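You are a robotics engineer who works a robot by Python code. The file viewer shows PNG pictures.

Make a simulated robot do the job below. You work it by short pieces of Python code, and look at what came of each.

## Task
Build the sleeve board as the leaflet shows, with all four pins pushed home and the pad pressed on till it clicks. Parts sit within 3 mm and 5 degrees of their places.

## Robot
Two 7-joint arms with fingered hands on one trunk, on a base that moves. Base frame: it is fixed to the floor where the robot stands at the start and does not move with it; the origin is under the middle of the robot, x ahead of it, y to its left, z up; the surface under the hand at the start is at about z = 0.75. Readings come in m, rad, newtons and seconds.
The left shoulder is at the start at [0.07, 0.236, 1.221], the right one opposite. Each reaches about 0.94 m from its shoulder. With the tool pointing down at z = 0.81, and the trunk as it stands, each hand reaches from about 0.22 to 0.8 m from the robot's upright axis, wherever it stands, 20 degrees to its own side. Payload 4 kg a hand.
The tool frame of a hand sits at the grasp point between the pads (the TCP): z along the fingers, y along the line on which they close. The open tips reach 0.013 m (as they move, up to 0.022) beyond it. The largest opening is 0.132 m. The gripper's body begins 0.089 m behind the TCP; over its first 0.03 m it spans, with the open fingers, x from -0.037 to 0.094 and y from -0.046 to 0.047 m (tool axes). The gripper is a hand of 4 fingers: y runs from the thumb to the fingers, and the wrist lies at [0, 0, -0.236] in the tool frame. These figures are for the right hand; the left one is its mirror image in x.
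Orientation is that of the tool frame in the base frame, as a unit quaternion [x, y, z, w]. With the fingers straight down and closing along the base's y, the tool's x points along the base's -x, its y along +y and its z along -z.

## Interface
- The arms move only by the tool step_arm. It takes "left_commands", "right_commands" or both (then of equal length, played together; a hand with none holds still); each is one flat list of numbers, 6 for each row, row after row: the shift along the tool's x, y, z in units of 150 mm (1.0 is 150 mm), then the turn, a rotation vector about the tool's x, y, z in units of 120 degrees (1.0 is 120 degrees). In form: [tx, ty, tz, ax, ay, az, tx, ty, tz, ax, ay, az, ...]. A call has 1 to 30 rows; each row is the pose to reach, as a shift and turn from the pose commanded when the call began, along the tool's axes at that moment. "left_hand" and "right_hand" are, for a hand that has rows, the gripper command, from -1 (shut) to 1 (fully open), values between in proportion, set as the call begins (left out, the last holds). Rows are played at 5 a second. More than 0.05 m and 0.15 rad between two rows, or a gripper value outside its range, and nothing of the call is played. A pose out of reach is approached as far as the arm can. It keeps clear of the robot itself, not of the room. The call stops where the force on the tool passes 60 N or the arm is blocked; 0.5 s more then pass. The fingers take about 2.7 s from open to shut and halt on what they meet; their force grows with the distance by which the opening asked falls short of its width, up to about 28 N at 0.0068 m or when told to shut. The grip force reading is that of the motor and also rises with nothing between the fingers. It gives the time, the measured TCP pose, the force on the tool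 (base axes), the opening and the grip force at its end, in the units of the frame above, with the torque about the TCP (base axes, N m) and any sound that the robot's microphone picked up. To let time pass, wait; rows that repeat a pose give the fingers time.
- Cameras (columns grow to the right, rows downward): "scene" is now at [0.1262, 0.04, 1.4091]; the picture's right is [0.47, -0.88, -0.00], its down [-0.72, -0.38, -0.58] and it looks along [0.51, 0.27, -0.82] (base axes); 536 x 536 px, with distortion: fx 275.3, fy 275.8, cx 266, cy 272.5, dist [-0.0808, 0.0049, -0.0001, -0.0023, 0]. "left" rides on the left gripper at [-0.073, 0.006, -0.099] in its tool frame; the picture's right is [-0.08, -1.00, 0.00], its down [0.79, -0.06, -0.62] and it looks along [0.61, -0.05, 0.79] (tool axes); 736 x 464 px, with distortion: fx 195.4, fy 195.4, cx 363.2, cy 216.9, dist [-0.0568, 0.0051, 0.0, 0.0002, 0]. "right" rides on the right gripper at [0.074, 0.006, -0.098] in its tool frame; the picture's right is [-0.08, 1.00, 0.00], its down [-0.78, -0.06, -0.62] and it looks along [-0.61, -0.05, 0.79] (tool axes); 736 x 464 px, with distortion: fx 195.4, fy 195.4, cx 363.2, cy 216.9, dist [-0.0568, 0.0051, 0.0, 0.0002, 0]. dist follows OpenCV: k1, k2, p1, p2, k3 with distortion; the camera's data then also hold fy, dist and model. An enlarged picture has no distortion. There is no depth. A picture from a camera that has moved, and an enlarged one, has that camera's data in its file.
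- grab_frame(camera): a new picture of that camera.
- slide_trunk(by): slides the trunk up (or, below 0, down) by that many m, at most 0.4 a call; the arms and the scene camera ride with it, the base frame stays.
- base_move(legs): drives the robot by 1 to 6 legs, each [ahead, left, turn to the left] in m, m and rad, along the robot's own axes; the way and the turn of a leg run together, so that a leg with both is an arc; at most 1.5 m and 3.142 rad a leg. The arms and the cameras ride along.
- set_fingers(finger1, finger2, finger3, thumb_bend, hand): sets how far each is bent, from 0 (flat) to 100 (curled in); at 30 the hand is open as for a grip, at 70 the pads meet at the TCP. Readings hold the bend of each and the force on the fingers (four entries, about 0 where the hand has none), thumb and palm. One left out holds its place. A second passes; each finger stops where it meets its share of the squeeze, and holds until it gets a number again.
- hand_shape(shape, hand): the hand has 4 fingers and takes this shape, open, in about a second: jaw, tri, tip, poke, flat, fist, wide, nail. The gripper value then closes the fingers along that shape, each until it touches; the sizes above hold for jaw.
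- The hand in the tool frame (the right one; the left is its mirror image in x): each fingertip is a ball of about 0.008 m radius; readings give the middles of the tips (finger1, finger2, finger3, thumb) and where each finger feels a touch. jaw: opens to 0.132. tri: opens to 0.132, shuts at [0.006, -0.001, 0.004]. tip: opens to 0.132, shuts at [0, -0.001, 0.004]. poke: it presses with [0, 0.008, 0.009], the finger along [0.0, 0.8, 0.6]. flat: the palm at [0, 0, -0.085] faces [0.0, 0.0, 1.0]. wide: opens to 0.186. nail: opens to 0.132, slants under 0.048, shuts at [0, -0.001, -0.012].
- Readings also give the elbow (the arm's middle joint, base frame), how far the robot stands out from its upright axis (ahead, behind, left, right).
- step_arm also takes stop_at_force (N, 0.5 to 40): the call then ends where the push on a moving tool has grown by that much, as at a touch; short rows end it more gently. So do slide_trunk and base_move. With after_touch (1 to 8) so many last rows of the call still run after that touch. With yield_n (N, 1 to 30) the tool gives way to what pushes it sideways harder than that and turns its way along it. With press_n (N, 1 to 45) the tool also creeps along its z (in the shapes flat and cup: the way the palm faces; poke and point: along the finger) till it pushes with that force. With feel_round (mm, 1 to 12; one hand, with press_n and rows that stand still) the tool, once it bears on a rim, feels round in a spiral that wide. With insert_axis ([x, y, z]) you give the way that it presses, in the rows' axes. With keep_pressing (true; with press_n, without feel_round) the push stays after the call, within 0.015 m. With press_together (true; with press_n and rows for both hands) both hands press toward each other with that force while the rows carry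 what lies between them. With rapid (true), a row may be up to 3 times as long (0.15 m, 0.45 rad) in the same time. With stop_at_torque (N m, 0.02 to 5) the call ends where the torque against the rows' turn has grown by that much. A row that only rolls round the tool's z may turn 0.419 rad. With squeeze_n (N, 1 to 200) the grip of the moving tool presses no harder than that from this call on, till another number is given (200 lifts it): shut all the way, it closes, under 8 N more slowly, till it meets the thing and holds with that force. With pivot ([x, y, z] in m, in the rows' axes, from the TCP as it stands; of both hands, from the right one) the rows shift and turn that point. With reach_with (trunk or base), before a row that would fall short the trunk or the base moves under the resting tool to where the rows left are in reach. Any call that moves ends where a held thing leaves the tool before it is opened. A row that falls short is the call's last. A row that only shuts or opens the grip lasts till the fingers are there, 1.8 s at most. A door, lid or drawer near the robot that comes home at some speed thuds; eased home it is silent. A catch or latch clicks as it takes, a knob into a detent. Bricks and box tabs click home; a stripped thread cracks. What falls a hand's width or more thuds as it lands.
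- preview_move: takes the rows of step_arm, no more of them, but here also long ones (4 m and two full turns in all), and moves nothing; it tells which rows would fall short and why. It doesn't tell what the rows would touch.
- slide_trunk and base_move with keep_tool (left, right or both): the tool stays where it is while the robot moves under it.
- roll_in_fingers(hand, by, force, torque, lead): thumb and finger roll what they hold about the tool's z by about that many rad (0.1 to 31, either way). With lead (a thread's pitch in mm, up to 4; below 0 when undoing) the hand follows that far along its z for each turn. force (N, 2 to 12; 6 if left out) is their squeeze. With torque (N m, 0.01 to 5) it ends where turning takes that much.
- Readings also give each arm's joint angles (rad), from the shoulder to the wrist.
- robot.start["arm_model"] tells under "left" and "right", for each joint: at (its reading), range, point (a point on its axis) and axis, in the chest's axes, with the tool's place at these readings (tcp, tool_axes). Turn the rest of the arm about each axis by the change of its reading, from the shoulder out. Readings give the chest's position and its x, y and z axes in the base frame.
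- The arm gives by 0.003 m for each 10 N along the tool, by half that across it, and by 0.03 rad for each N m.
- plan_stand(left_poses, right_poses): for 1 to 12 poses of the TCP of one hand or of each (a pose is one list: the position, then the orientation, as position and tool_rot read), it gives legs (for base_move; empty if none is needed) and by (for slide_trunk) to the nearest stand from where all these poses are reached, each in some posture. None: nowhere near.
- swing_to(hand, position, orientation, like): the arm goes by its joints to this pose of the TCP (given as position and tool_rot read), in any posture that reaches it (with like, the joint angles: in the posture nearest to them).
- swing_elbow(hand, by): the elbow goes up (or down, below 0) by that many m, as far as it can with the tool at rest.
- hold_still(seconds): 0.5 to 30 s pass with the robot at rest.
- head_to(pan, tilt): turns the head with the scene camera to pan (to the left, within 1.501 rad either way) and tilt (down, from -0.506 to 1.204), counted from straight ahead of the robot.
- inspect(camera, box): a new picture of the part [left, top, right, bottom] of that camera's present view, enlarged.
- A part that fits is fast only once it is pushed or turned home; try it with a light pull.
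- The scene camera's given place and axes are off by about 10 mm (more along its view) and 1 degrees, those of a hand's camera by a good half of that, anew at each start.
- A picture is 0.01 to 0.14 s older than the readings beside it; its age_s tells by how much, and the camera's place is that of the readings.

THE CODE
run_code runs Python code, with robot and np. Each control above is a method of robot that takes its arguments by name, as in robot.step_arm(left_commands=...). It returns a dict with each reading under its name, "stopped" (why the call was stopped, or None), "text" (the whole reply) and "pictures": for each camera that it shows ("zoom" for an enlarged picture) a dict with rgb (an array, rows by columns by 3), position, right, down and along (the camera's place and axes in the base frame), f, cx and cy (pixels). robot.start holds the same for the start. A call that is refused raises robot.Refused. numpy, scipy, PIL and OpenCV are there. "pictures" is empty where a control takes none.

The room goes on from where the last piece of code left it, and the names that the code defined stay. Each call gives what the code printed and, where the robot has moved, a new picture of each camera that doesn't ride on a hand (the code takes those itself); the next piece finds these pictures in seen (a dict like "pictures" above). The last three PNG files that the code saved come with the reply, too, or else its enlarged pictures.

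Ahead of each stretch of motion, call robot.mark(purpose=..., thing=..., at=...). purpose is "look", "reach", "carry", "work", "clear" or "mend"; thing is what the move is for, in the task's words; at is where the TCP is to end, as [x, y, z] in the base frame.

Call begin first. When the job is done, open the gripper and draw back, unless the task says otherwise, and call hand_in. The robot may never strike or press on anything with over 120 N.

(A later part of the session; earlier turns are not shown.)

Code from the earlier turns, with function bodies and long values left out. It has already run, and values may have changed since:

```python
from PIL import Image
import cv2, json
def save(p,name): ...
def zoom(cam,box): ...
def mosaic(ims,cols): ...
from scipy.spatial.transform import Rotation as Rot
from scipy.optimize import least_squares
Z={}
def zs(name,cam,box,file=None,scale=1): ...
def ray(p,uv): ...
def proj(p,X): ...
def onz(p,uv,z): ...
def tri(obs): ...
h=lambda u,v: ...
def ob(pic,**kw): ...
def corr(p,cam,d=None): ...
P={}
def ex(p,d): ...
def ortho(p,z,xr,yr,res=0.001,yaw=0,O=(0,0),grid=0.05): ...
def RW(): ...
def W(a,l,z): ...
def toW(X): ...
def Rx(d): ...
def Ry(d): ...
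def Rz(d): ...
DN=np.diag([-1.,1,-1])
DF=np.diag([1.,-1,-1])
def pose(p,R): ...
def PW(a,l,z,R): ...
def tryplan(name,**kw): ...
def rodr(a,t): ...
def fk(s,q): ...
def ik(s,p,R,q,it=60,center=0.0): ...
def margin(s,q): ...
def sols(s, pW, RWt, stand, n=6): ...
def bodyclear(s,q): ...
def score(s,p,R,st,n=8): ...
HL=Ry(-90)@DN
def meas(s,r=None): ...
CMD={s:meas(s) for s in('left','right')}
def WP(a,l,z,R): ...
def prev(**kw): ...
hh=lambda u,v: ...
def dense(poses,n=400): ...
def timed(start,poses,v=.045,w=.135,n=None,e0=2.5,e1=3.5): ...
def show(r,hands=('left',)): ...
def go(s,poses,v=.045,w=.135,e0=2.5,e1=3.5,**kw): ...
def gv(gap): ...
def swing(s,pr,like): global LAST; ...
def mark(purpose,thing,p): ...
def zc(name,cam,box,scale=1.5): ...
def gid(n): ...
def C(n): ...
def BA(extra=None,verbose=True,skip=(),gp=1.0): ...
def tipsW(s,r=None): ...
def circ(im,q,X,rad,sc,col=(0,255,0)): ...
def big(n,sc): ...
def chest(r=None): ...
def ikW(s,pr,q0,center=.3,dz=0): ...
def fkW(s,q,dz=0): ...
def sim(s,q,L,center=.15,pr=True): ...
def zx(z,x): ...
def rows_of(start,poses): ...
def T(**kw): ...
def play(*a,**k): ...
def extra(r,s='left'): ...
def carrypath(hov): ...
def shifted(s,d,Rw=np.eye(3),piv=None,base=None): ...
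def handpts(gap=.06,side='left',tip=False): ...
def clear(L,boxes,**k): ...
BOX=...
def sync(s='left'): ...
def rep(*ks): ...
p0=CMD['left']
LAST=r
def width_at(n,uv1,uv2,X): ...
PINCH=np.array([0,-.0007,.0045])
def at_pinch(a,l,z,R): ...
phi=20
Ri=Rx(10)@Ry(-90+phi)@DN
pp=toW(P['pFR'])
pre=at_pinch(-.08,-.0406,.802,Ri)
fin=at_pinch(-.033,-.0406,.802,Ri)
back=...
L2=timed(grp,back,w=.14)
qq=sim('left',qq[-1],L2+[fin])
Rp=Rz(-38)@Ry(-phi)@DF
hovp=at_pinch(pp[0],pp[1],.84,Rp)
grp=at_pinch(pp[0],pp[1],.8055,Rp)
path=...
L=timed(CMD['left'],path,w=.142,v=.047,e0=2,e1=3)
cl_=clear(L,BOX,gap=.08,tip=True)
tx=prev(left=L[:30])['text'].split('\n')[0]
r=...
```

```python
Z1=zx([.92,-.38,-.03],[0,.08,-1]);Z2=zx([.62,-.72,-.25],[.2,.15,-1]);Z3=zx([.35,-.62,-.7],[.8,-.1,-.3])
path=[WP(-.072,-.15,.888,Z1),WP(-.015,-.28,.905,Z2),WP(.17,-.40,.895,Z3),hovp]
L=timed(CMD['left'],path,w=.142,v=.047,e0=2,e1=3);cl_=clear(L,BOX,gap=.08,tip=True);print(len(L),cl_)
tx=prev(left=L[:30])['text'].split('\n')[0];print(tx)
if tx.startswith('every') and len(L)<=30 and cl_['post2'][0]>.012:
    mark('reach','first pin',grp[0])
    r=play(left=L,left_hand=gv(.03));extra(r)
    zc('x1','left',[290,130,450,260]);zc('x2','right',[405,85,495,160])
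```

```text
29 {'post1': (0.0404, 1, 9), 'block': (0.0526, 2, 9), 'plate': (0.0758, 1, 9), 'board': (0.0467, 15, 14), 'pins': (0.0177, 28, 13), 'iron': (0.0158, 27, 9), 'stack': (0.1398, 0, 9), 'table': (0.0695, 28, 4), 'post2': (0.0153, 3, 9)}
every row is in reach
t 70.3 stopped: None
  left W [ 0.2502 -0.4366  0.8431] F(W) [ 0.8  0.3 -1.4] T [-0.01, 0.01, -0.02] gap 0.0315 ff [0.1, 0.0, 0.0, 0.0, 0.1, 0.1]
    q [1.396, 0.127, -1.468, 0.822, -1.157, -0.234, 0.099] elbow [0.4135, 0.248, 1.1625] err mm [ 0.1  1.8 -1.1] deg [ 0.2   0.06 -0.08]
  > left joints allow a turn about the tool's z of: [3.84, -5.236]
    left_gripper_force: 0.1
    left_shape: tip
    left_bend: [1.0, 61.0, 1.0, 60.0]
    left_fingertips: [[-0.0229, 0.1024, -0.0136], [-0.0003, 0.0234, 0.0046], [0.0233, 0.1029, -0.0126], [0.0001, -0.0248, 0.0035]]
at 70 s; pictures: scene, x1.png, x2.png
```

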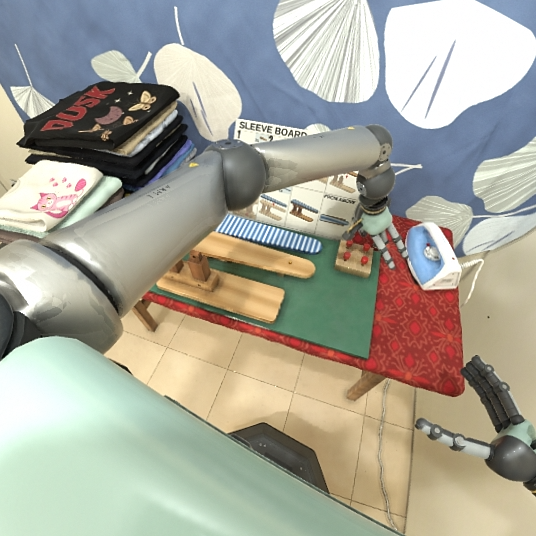

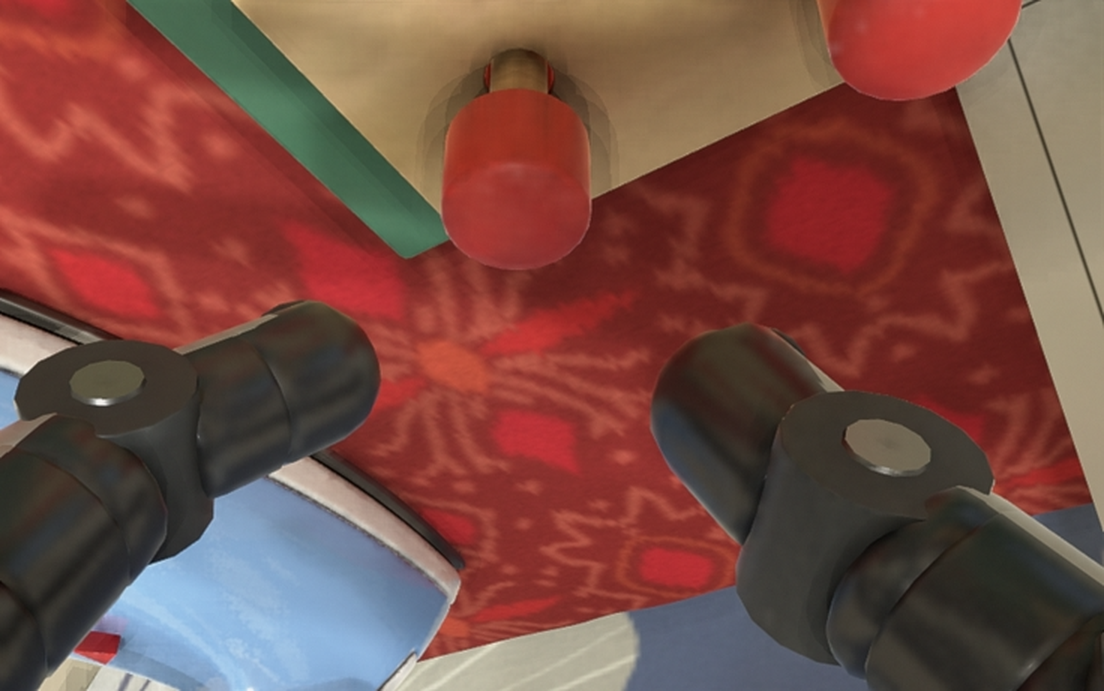

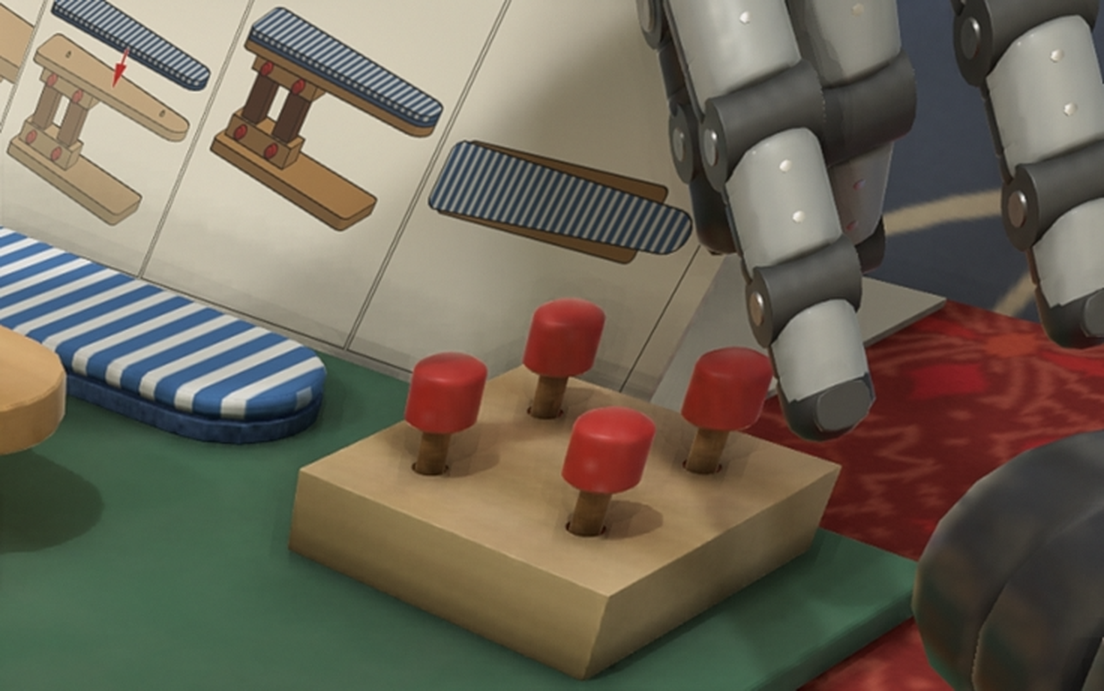

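```python
print('top',T(x1=hh(517,212),x2=hh(733,361)),'hole',T(x1=hh(518,76),x2=hh(702,465)))
print(toW(onz(C('x1'),hh(517,212),.8125)),toW(onz(C('x1'),hh(518,76),.7855)))
def pinpts(c,ax,Lh=.017,Ls=.036,rh=.009):
    # c: centre of head's underside; ax: toward the tip
    a=np.cross(ax,[.3,.5,.8]);a/=np.linalg.norm(a);b=np.cross(ax,a);t=np.linspace(0,2*np.pi,32)
    ring=lambda s,r:c+ax*s+r*(np.outer(np.cos(t),a)+np.outer(np.sin(t),b))
    return [ring(0,rh),ring(-Lh+.003,rh),ring(-Lh,rh-.004),ring(.011,.004),ring(Ls,.004)]
def draw(n,curves,sc=1.5,file=None,col=(0,255,0)):
    im=big(n,sc)
    for cv in curves:
        uv=(proj(C(n),cv)+.5)*sc-.5;cv2.polylines(im,[np.round(uv*8).astype(np.int32)],False,col,1,cv2.LINE_AA,3)
    Image.fromarray(im).save(file or n+'.png')
top=T(x1=hh(517,212),x2=hh(733,361))[0]
for n in('x1','x2'): draw(n,pinpts(W(top[0],top[1],.7965),np.array([0,0,-1.]))[:4])
print(np.array(tipsW('left')[[1,3]]).mean(0),toW(tipsW('left')[[1,3]].mean(0)))
print('tips seen',[toW(onz(C('x1'),hh(*uv),.839)) for uv in[(312,366),(722,393)]],toW(tipsW('left')[[1,3]]))
```

```text
top (array([ 0.2503, -0.4395,  0.8145]), array([0.3, 0.3])) hole (array([ 0.2508, -0.4403,  0.7874]), array([0.2, 0.2]))
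[ 0.2516 -0.4404  0.8125] [ 0.2518 -0.441   0.7855]
[0.7362 0.0286 0.8393] [ 0.2516 -0.4369  0.8393]
tips seen [array([ 0.2374, -0.4578,  0.839 ]), array([ 0.2661, -0.4214,  0.839 ])] [[ 0.2368 -0.4558  0.8386]
 [ 0.2665 -0.4179  0.8399]]
at 70 s; pictures: x1.png, x2.png
```

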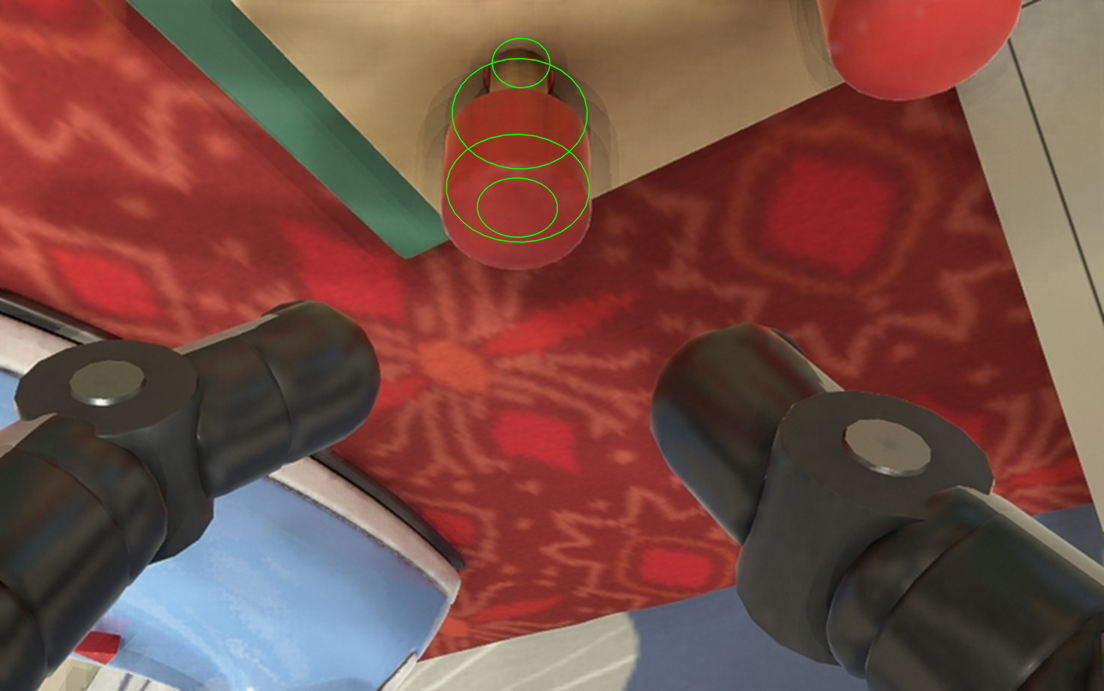

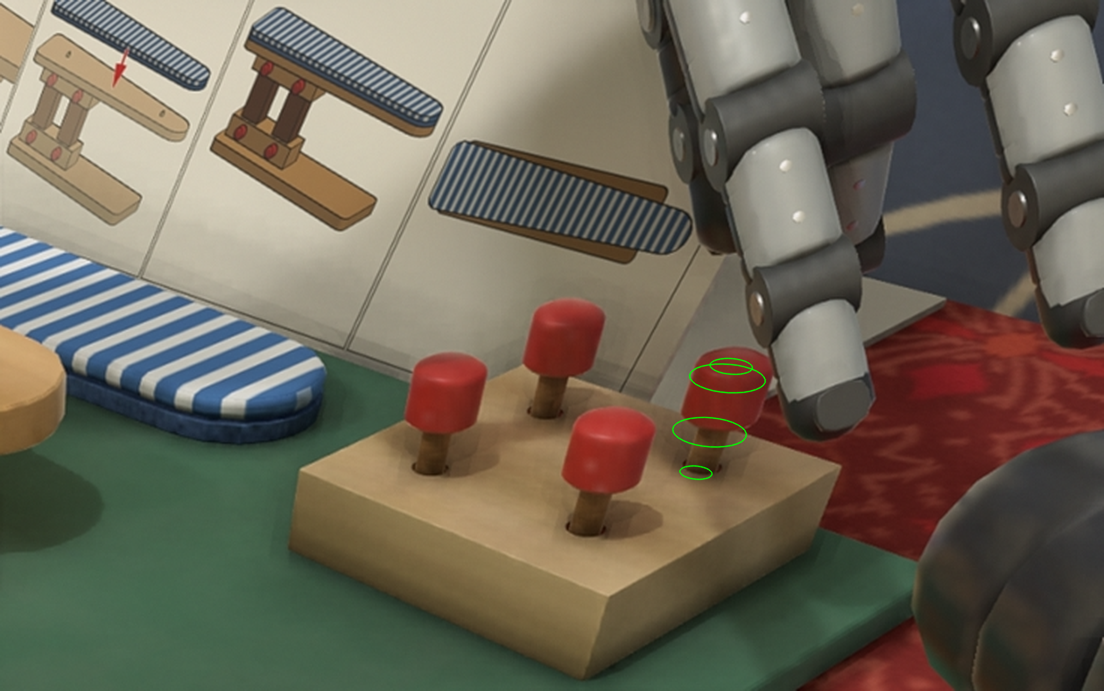

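```python
from scipy.ndimage import map_coordinates,gaussian_filter
HP=dict(rh=.0098,Lh=.016,rr=.003,dome=.001)
def headpts(c,ax,hp):
    a=np.cross(ax,[.3,.5,.8]);a/=np.linalg.norm(a);b=np.cross(ax,a);t=np.linspace(0,2*np.pi,48,endpoint=False)
    rh,Lh,rr=hp['rh'],hp['Lh'],hp['rr']
    prof=[(0,rh-.0006),(-.0006,rh)]+[(-Lh+hp['dome']+rr*(1-np.sin(u)),rh-rr*(1-np.cos(u))) for u in np.linspace(0,np.pi/2,5)]+[(-Lh,.002)]
    return np.vstack([c+ax*s+r*(np.outer(np.cos(t),a)+np.outer(np.sin(t),b)) for s,r in prof])
ANG=np.linspace(0,2*np.pi,48,endpoint=False);NV=np.c_[np.cos(ANG),np.sin(ANG)]
def redness(n):
    f=Z[n]['rgb'].astype(float)+8;return gaussian_filter(np.log(f[...,0])-np.log(f[...,1]),1.0)
def edges(n,X,rng_):
    uv=proj(C(n),X);I=redness(n);out=[]
    for j,nv in enumerate(NV):
        d=uv@nv;p=uv[d>d.max()-.15].mean(0);s=np.arange(-rng_,rng_+.01,.25);pts=p+np.outer(s,nv)
        v=map_coordinates(I,[pts[:,1],pts[:,0]],order=1,mode='nearest');g=-np.gradient(v,.25);k=g.argmax()
        if g[k]>.05 and 0<k<len(s)-1 and v[max(0,k-8)]>.75: out.append((j,pts[k]@nv,pts[k]))
    return out
def fitheads(items,hp,freehp=(),freeax=False):
    # items: list of (c,ax,[pics])
    cs=[np.array(i[0],float) for i in items];axs=[np.array(i[1],float) for i in items];hp=dict(hp)
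    for it,rm in enumerate((.003,.0015,.001)):
        E=[[(n,edges(n,headpts(c,ax,hp),max(2,rm*Z[n]['f']/np.linalg.norm(c-Z[n]['position'])))) for n in i[2]] for c,ax,i in zip(cs,axs,items)]
        cams={n:C(n) for i in items for n in i[2]}
        def unpack(x):
            h_=dict(hp);h_.update({k:x[6*len(items)+j] for j,k in enumerate(freehp)})
            return [x[6*i:6*i+3] for i in range(len(items))],[Rot.from_rotvec(x[6*i+3:6*i+6]*20).apply(axs[i]) for i in range(len(items))],h_
        def f(x):
            c_,a_,h_=unpack(x);r=[]
            for i,e in enumerate(E):
                X=headpts(c_[i],a_[i],h_);r+=list(x[6*i+3:6*i+6]*20/(.2 if freeax else .001))
                for n,ed in e:
                    if ed: r+=list((proj(cams[n],X)@NV[[k[0] for k in ed]].T).max(0)-[k[1] for k in ed])
            return np.array(r)
        s=least_squares(f,np.r_[np.concatenate([np.r_[c,0,0,0] for c in cs]),[hp[k] for k in freehp]],loss='cauchy',f_scale=1,x_scale=.001,diff_step=None,max_nfev=30)
        cs,axs,hp=unpack(s.x)
    return cs,axs,hp,[[(n,len(ed)) for n,ed in e] for e in E],np.median(abs(s.fun))
dn=np.array([0,0,-1.])
def c0(k): return np.r_[P[k][:2],.799]
cs,axs,hp,cnt,res=fitheads([(c0('pNL'),dn,['l7','r5','s2','x2']),(c0('pNR'),dn,['l7','r5','s2','x2']),(c0('pFL'),dn,['r5','s2','x2']),(c0('pFR'),dn,['x1','r5','s2','x2'])],HP,('rh','Lh','rr'))
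print([toW(c) for c in cs],hp,cnt,res)
def hull(n,X):
    uv=proj(C(n),X);i=cv2.convexHull(uv.astype(np.float32),returnPoints=False)[:,0];return X[np.r_[i,i[0]]]
for n in('x1','x2','l7'): draw(n,[hull(n,headpts(c,dn,hp)) for c in cs])
```

```text
[array([ 0.2011, -0.3893,  0.7998]), array([ 0.2015, -0.4394,  0.7995]), array([ 0.2512, -0.3893,  0.7994]), array([ 0.2507, -0.44  ,  0.8008])] {'rh': np.float64(0.009135458196247385), 'Lh': np.float64(0.015713117261953256), 'rr': np.float64(0.0020198386253924483), 'dome': 0.001} [[('l7', 42), ('r5', 30), ('s2', 48), ('x2', 15)], [('l7', 47), ('r5', 35), ('s2', 45), ('x2', 21)], [('r5', 30), ('s2', 46), ('x2', 16)], [('x1', 28), ('r5', 13), ('s2', 33), ('x2', 29)]] 0.396327637245804
at 70 s; pictures: x1.png, x2.png, l7.png
```

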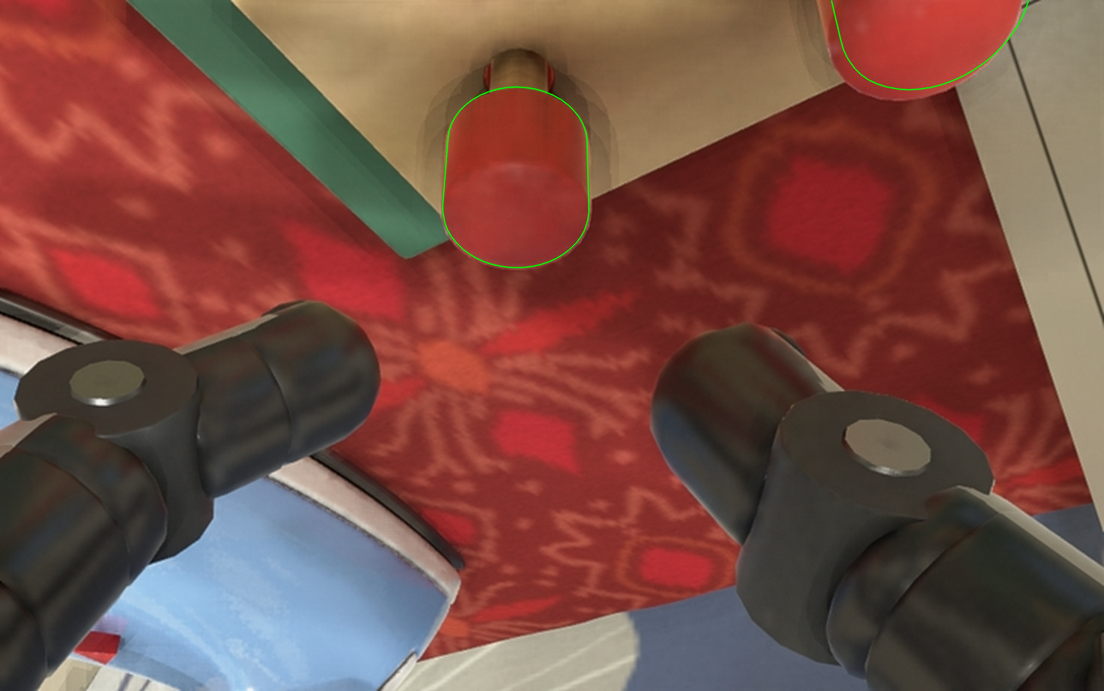

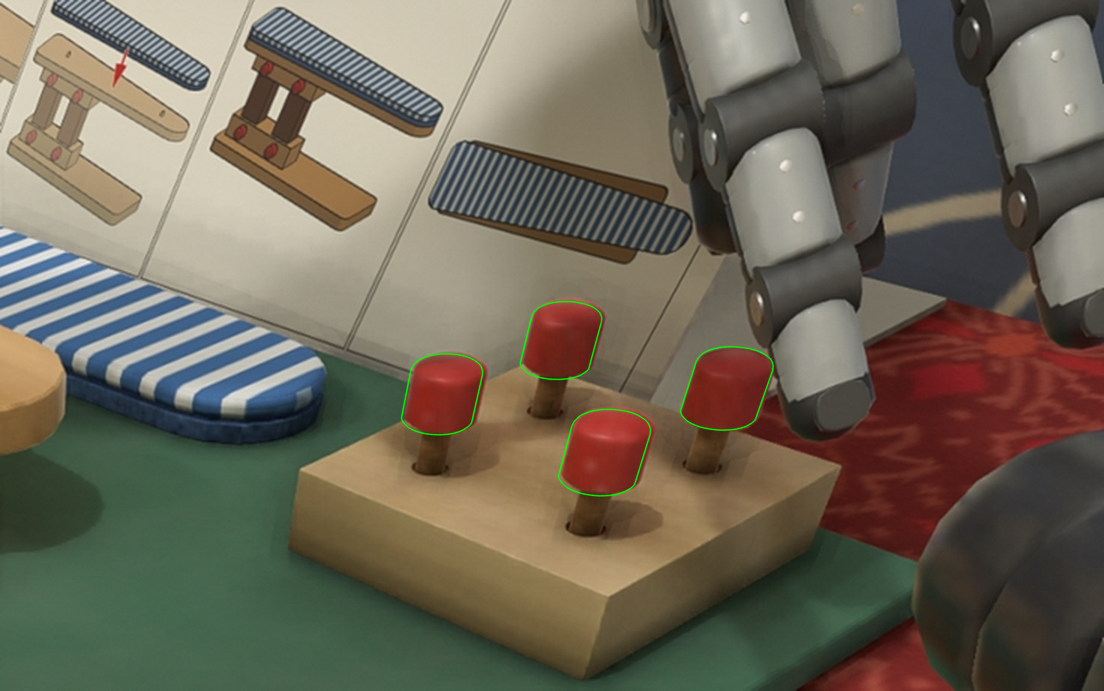

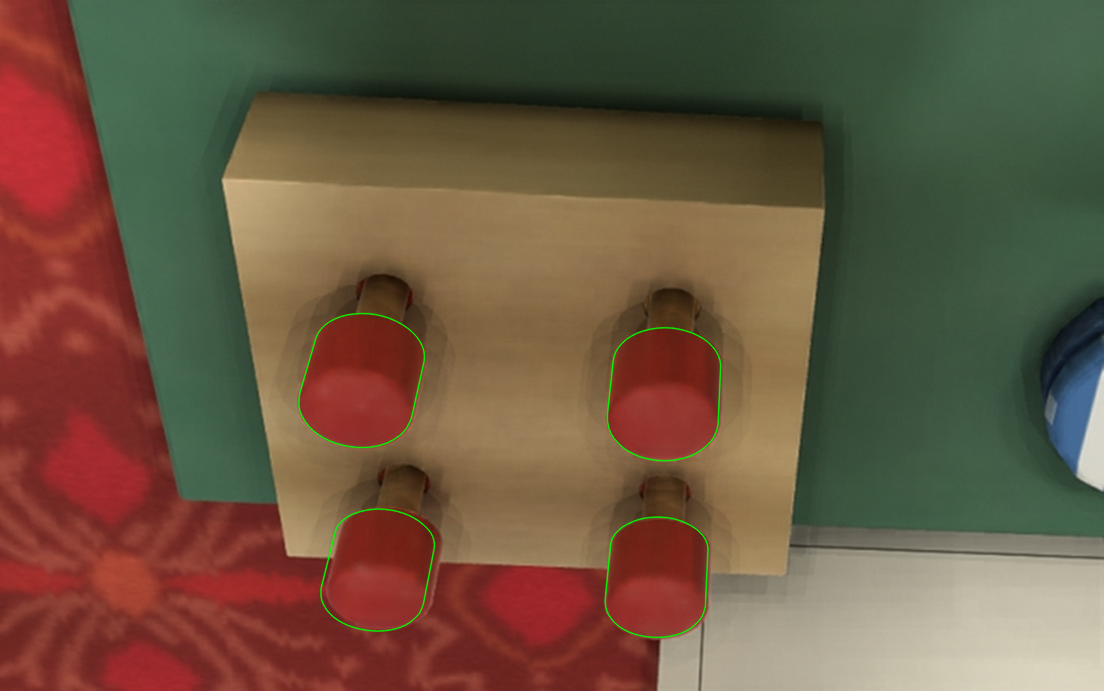

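```python
HP=hp
im=big('x1',1.5)
for X in tipsW('left')[[1,3]]: circ(im,C('x1'),X,.008,1.5)
Image.fromarray(im).save('a.png')
q=C('x1');p_,R_=meas('left');print('cam in tool',R_.T@(q['position']-p_))
```

```text
cam in tool [-0.0622  0.008  -0.0905]
at 70 s; pictures: a.png
```

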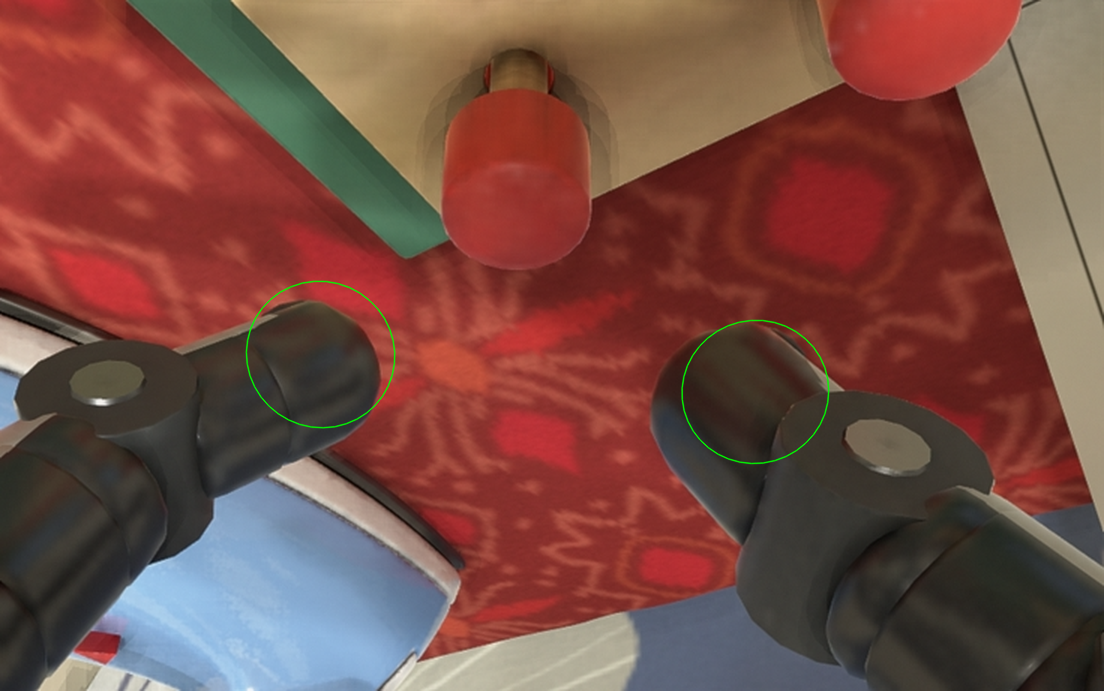

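```python
sync()
g=shifted('left',(-.0008,-.0017,-.0303))
r=play(left=timed(CMD['left'],[g],v=.009,e0=1.5,e1=2))
r=play(left=[g]*2,left_hand=-1,squeeze_n=8);extra(r)
zc('t5','left',[290,130,450,260]);zc('t6','right',[405,85,495,160])
```

```text
t 71.8 stopped: None
  left W [ 0.2489 -0.4385  0.8125] F(W) [-0.1  0.3  1.3] T [0.02, 0.01, 0.01] gap 0.0315 ff [0.1, 0.1, 0.0, 0.0, 0.0, 0.0]
    q [1.351, 0.106, -1.489, 0.773, -1.1, -0.232, 0.065] elbow [0.4137, 0.2392, 1.1473] err mm [-0.5 -0.1 -0.3] deg [0.15 0.06 0.01]
  > left joints allow a turn about the tool's z of: [3.84, -5.061]
t 73.3 stopped: None
  left W [ 0.2492 -0.4385  0.8129] F(W) [-0.5  0.1  0.1] T [0.02, 0.0, 0.0] gap 0.0172 ff [0.0, 5.9, 0.0, 0.0, 5.9, 0.1]
    q [1.353, 0.106, -1.489, 0.773, -1.1, -0.234, 0.065] elbow [0.4121, 0.2395, 1.1493] err mm [-0.2 -0.2  0.1] deg [ 0.02 -0.01 -0.11]
  > left joints allow a turn about the tool's z of: [3.84, -5.061]
    left_mean force: [0.03, -0.1, 0.3]
    left_gripper_force: 7.9
    left_shape: tip
    left_bend: [7.0, 67.0, 7.0, 65.0]
    left_fingertips: [[-0.0238, 0.0969, -0.0077], [0.0006, 0.0143, 0.0036], [0.0231, 0.0967, -0.0066], [0.0005, -0.0164, 0.0033]]
    left_touch: [-, [0.0006, 0.0092, 0.0049], -, [-0.0014, -0.01, 0.0024]]
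at 73 s; pictures: scene, t5.png, t6.png
```

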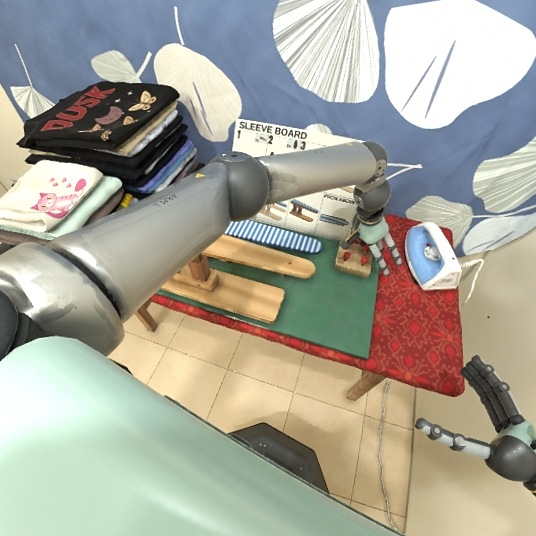

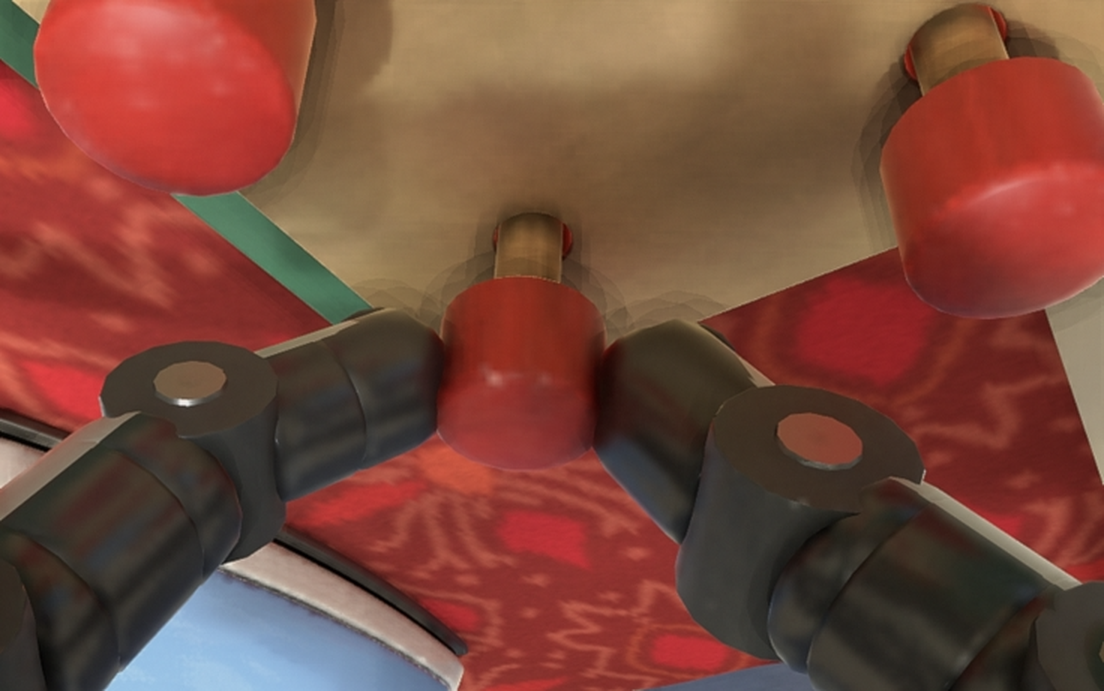

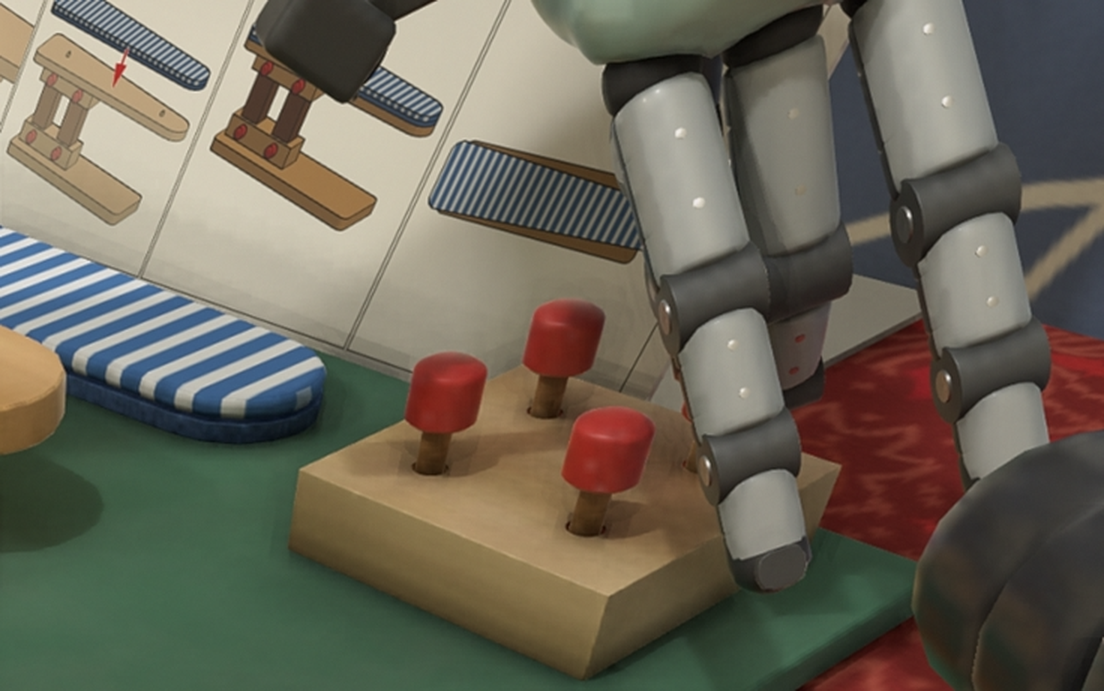

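```python
mark('carry','first pin',at_pinch(-.033,-.0406,.802,Ri)[0])
r=play(left=timed(CMD['left'],[shifted('left',(0,0,.04))],v=.008,e0=1.5,e1=1));extra(r)
zc('y1','left',[290,130,450,260]);zc('y2','right',[405,75,495,150]);zc('y3','scene',[325,205,405,285],2)
```

```text
t 75.1 stopped: None
  left W [ 0.2494 -0.4379  0.8537] F(W) [-0.3 -0.5  0.1] T [0.0, -0.02, 0.0] gap 0.0162 ff [0.0, 6.5, 0.0, 0.1, 6.6, 0.0]
    q [1.405, 0.127, -1.454, 0.826, -1.176, -0.239, 0.105] elbow [0.4123, 0.2494, 1.1701] err mm [-0.   0.4  0.9] deg [ 0.02 -0.01 -0.11]
  > left joints allow a turn about the tool's z of: [3.84, -5.236]
    left_gripper_force: 7.9
    left_shape: tip
    left_bend: [23.0, 66.0, 25.0, 65.0]
    left_fingertips: [[-0.0227, 0.0801, 0.0031], [-0.0005, 0.0148, 0.0057], [0.0227, 0.0797, 0.0031], [0.0005, -0.0164, 0.0033]]
    left_touch: [-, [0.0004, 0.0098, 0.0058], -, [-0.0005, -0.0091, 0.0032]]
at 75 s; pictures: scene, y1.png, y2.png, y3.png
```

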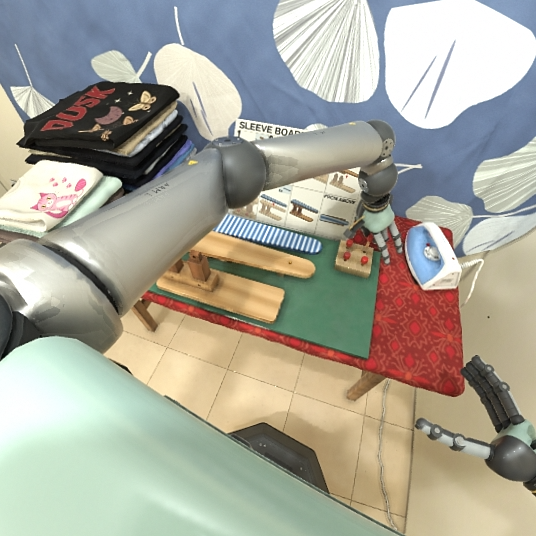

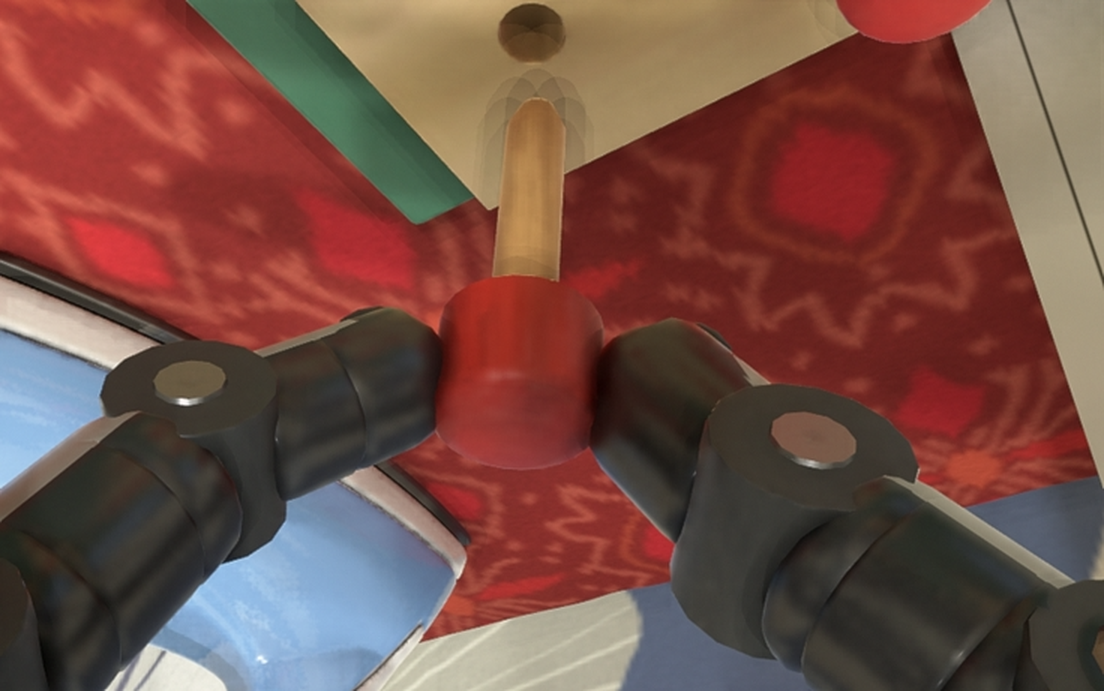

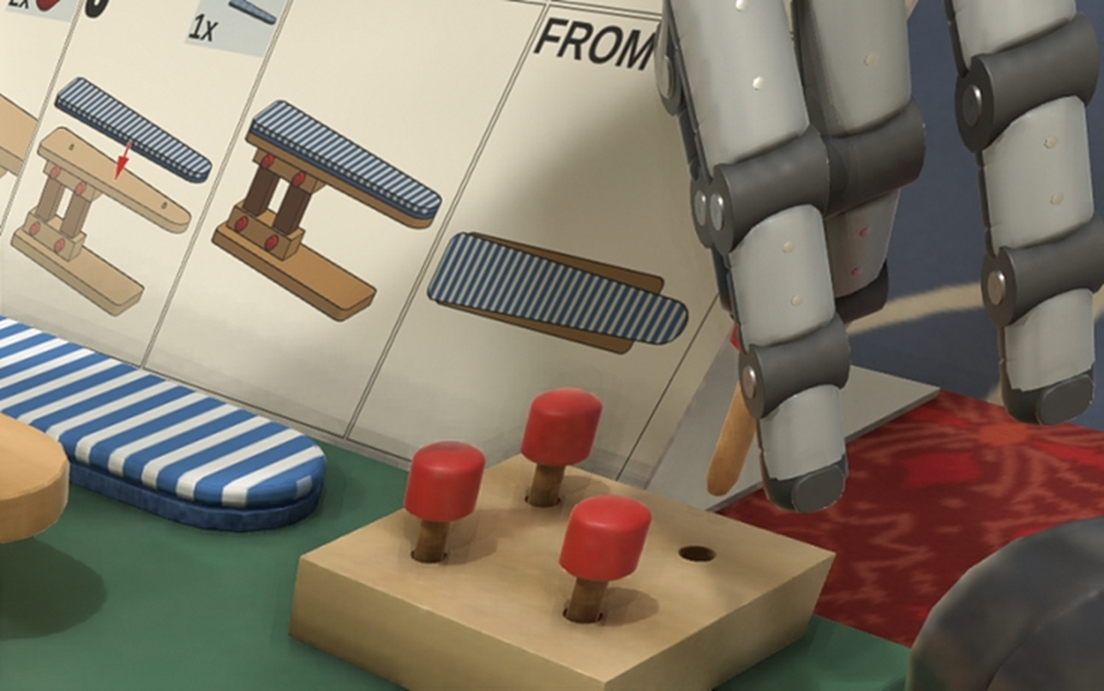

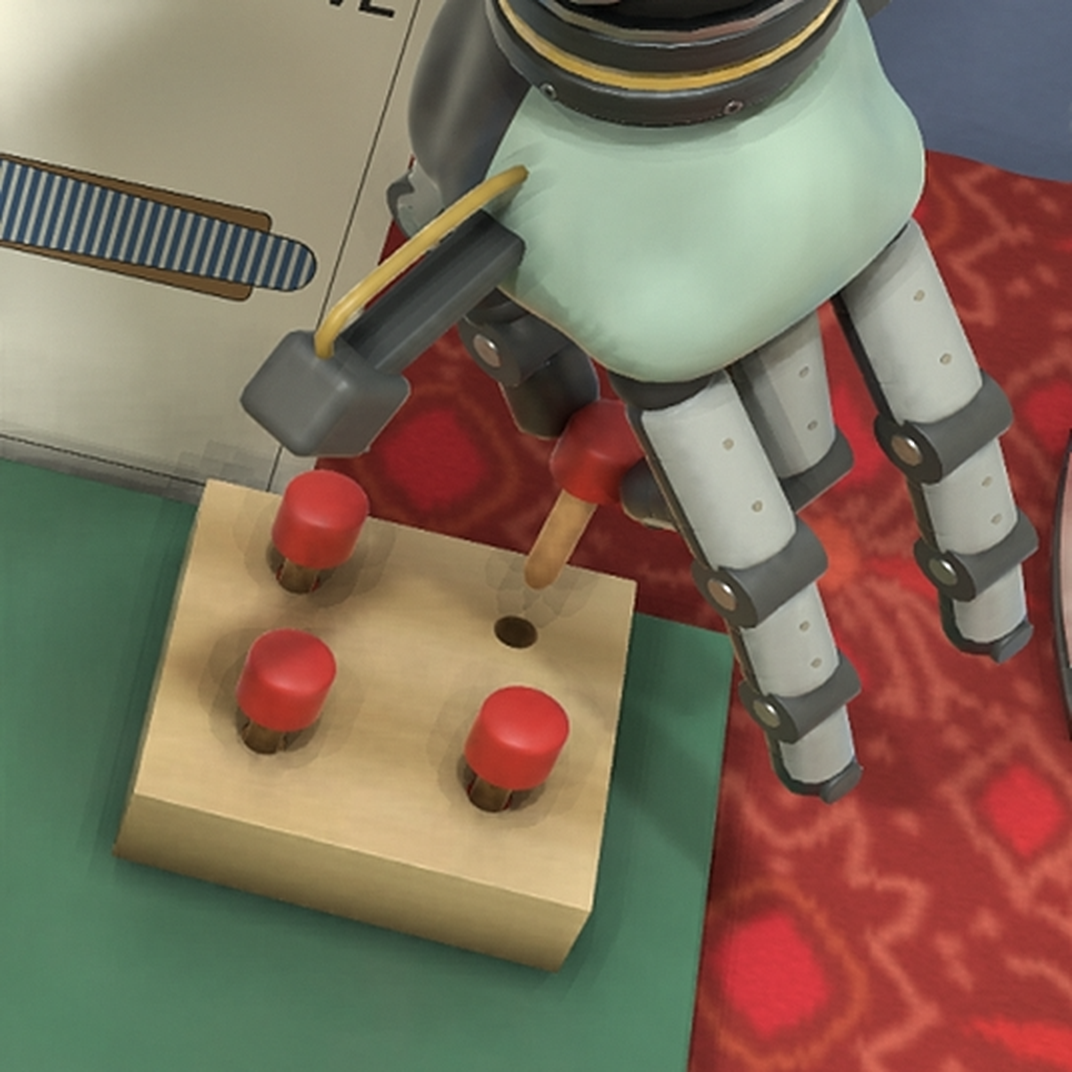

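```python
tip,e=T(y1=hh(538,106),y2=hh(716,490),y3=h(540,582));print('tip',tip,e,'hole',T(y1=hh(532,32),y2=hh(696,553),y3=h(516,632)))
cs,axs,_,cnt,res=fitheads([(W(.2507,-.44,.841),dn,['y1'])],HP);print(toW(cs[0]),cnt,res)
cs,axs,_,cnt,res=fitheads([(W(.2507,-.44,.841),dn,['y1','y3'])],HP);print(toW(cs[0]),cnt,res)
p_,R_=meas('left');hc=cs[0];tp=W(*tip)
print('len',np.linalg.norm(tp-hc),'head in tool',R_.T@(hc-p_),'tip in tool',R_.T@(tp-p_),'axis',R_.T@(tp-hc)/np.linalg.norm(tp-hc))
draw('y1',[hull('y1',headpts(hc,dn,HP)),np.array([hc,tp])])
```

```text
tip [ 0.2522 -0.4387  0.8028] [1.6 0.9 0.9] hole (array([ 0.2518, -0.4391,  0.7862]), array([1. , 0.8, 0.2]))
[ 0.2525 -0.4407  0.8377] [[('y1', 21)]] 0.2516795646128571
[ 0.2521 -0.4405  0.8382] [[('y1', 20), ('y3', 16)]] 0.4817525769682902
len 0.03541934302185361 head in tool [-0.0017  0.0003  0.0159] tip in tool [-0.0147 -0.001   0.0488] axis [-0.3658 -0.0374  0.9299]
at 75 s; pictures: y1.png
```

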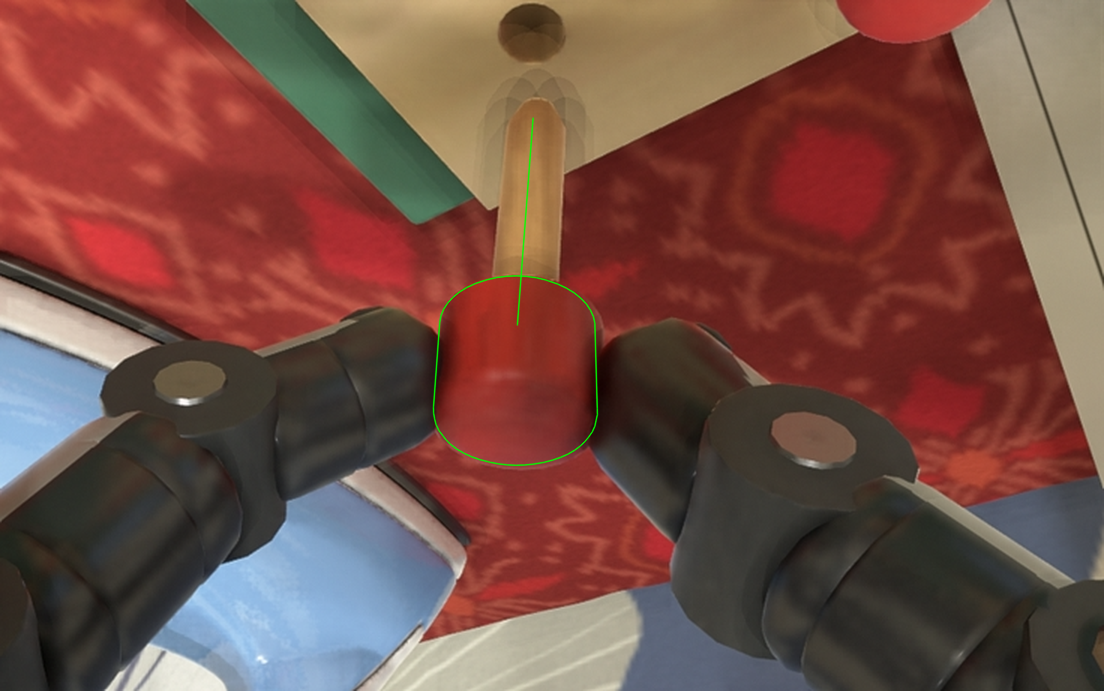

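```python
def handpts(gap=.06,side='left',tip=False,pin=None):
    g=gap/2+.008;S=[]
    for x in(-.023,0,.023):
        if tip and x!=0:
            S+=[(x,.103,-.013,.009),(x,.087,-.035,.011),(x,.06,-.06,.012),(x,.035,-.08,.012),(x,.08,.003,.009),(x,.074,-.017,.011)]
            if tip==2: S+=[(x,.06,.005,.009),(x,.04,.005,.009)]
        else: S+=[(x,g,.005,.008),(x,g+.012,-.012,.011),(x,max(.04,g+.012),-.037,.012),(x,.04,-.06,.011),(x,.035,-.08,.012)]
    S+=[(0,-g,.004,.009),(0,-g-.012,-.012,.012),(0,-max(.045,g+.012),-.037,.013),(0,-.04,-.07,.012)]
    sg=-1 if side=='left' else 1
    S+=[(0,0,-.115,.047),(0,0,-.17,.042),(0,0,-.236,.05),(sg*.076,.006,-.105,.02),(-sg*.032,.02,-.115,.018)]
    if pin is not None: S+=[tuple(PINCH+np.array([-np.sin(np.radians(pin)),0,np.cos(np.radians(pin))])*s)+(.004,) for s in(.02,.032,.044)]
    return np.array(S)
sync()
pre=at_pinch(-.080,-.0406,.8022,Ri)
Z1b=zx([.88,-.38,-.25],[-.25,.2,-1])
back=[WP(.235,-.435,.885,Rz(-38)@Ry(-24)@DF),WP(.14,-.39,.905,Z3),WP(-.03,-.27,.885,zx([.62,-.72,-.28],[.15,.2,-1])),WP(-.095,-.125,.84,Z1b),pre]
L=timed(CMD['left'],back,w=.142,v=.047,e0=2,e1=3);cl_=clear(L,BOX,gap=.018,tip=True,pin=20);print(len(L),cl_)
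tx=prev(left=L[:30])['text'].split('\n')[0];print(tx)
```

```text
31 {'post1': (0.0439, 27, 4), 'block': (0.009, 30, 28), 'plate': (0.0132, 30, 27), 'board': (0.0682, 12, 19), 'pins': (-0.0029, 0, 28), 'iron': (0.0178, 0, 11), 'stack': (0.1168, 30, 11), 'table': (0.0245, 30, 15), 'post2': (0.019, 28, 28)}
every row is in reach
at 75 s; pictures: scene
```

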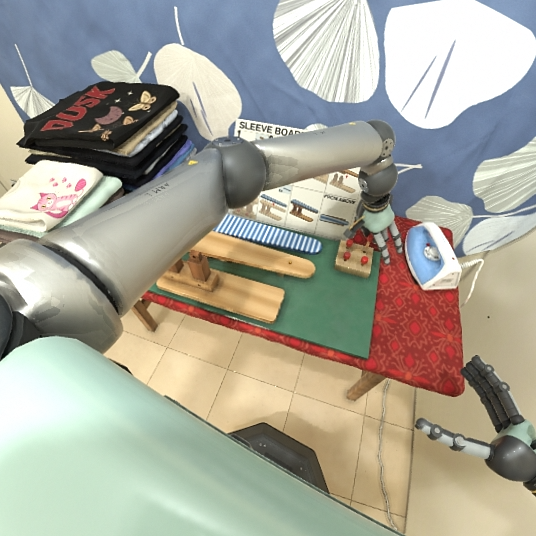

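```python
L=timed(CMD['left'],back,w=.146,v=.048,e0=2,e1=2.5);print(len(L))
r=play(left=L);extra(r)
zc('z1','left',[290,130,450,260]);zc('z2','right',[255,75,335,135]);zc('z3','scene',[155,255,225,325],2)
```

```text
30
t 82.2 stopped: None
  left W [-0.0843 -0.0428  0.802 ] F(W) [-0.5 -0.2  0.4] T [0.01, -0.04, -0.01] gap 0.0164 ff [0.0, 6.3, 0.1, 0.1, 6.3, 0.0]
    q [-0.709, 1.011, -0.766, 2.231, 1.255, -0.23, 1.892] elbow [-0.0464, 0.5173, 1.0538] err mm [-0.1 -2.6 -1.8] deg [-0.09 -0.32  0.28]
  > left joints allow a turn about the tool's z of: [4.887, -1.047]
    left_gripper_force: 8.4
    left_shape: tip
    left_bend: [25.0, 66.0, 26.0, 65.0]
    left_fingertips: [[-0.0227, 0.0788, 0.0038], [-0.0005, 0.0148, 0.0057], [0.0229, 0.0785, 0.0023], [0.0005, -0.0164, 0.0033]]
    left_touch: [-, [-0.0006, 0.0089, 0.0047], -, [-0.0009, -0.0089, 0.0031]]
at 82 s; pictures: scene, z1.png, z2.png, z3.png
```

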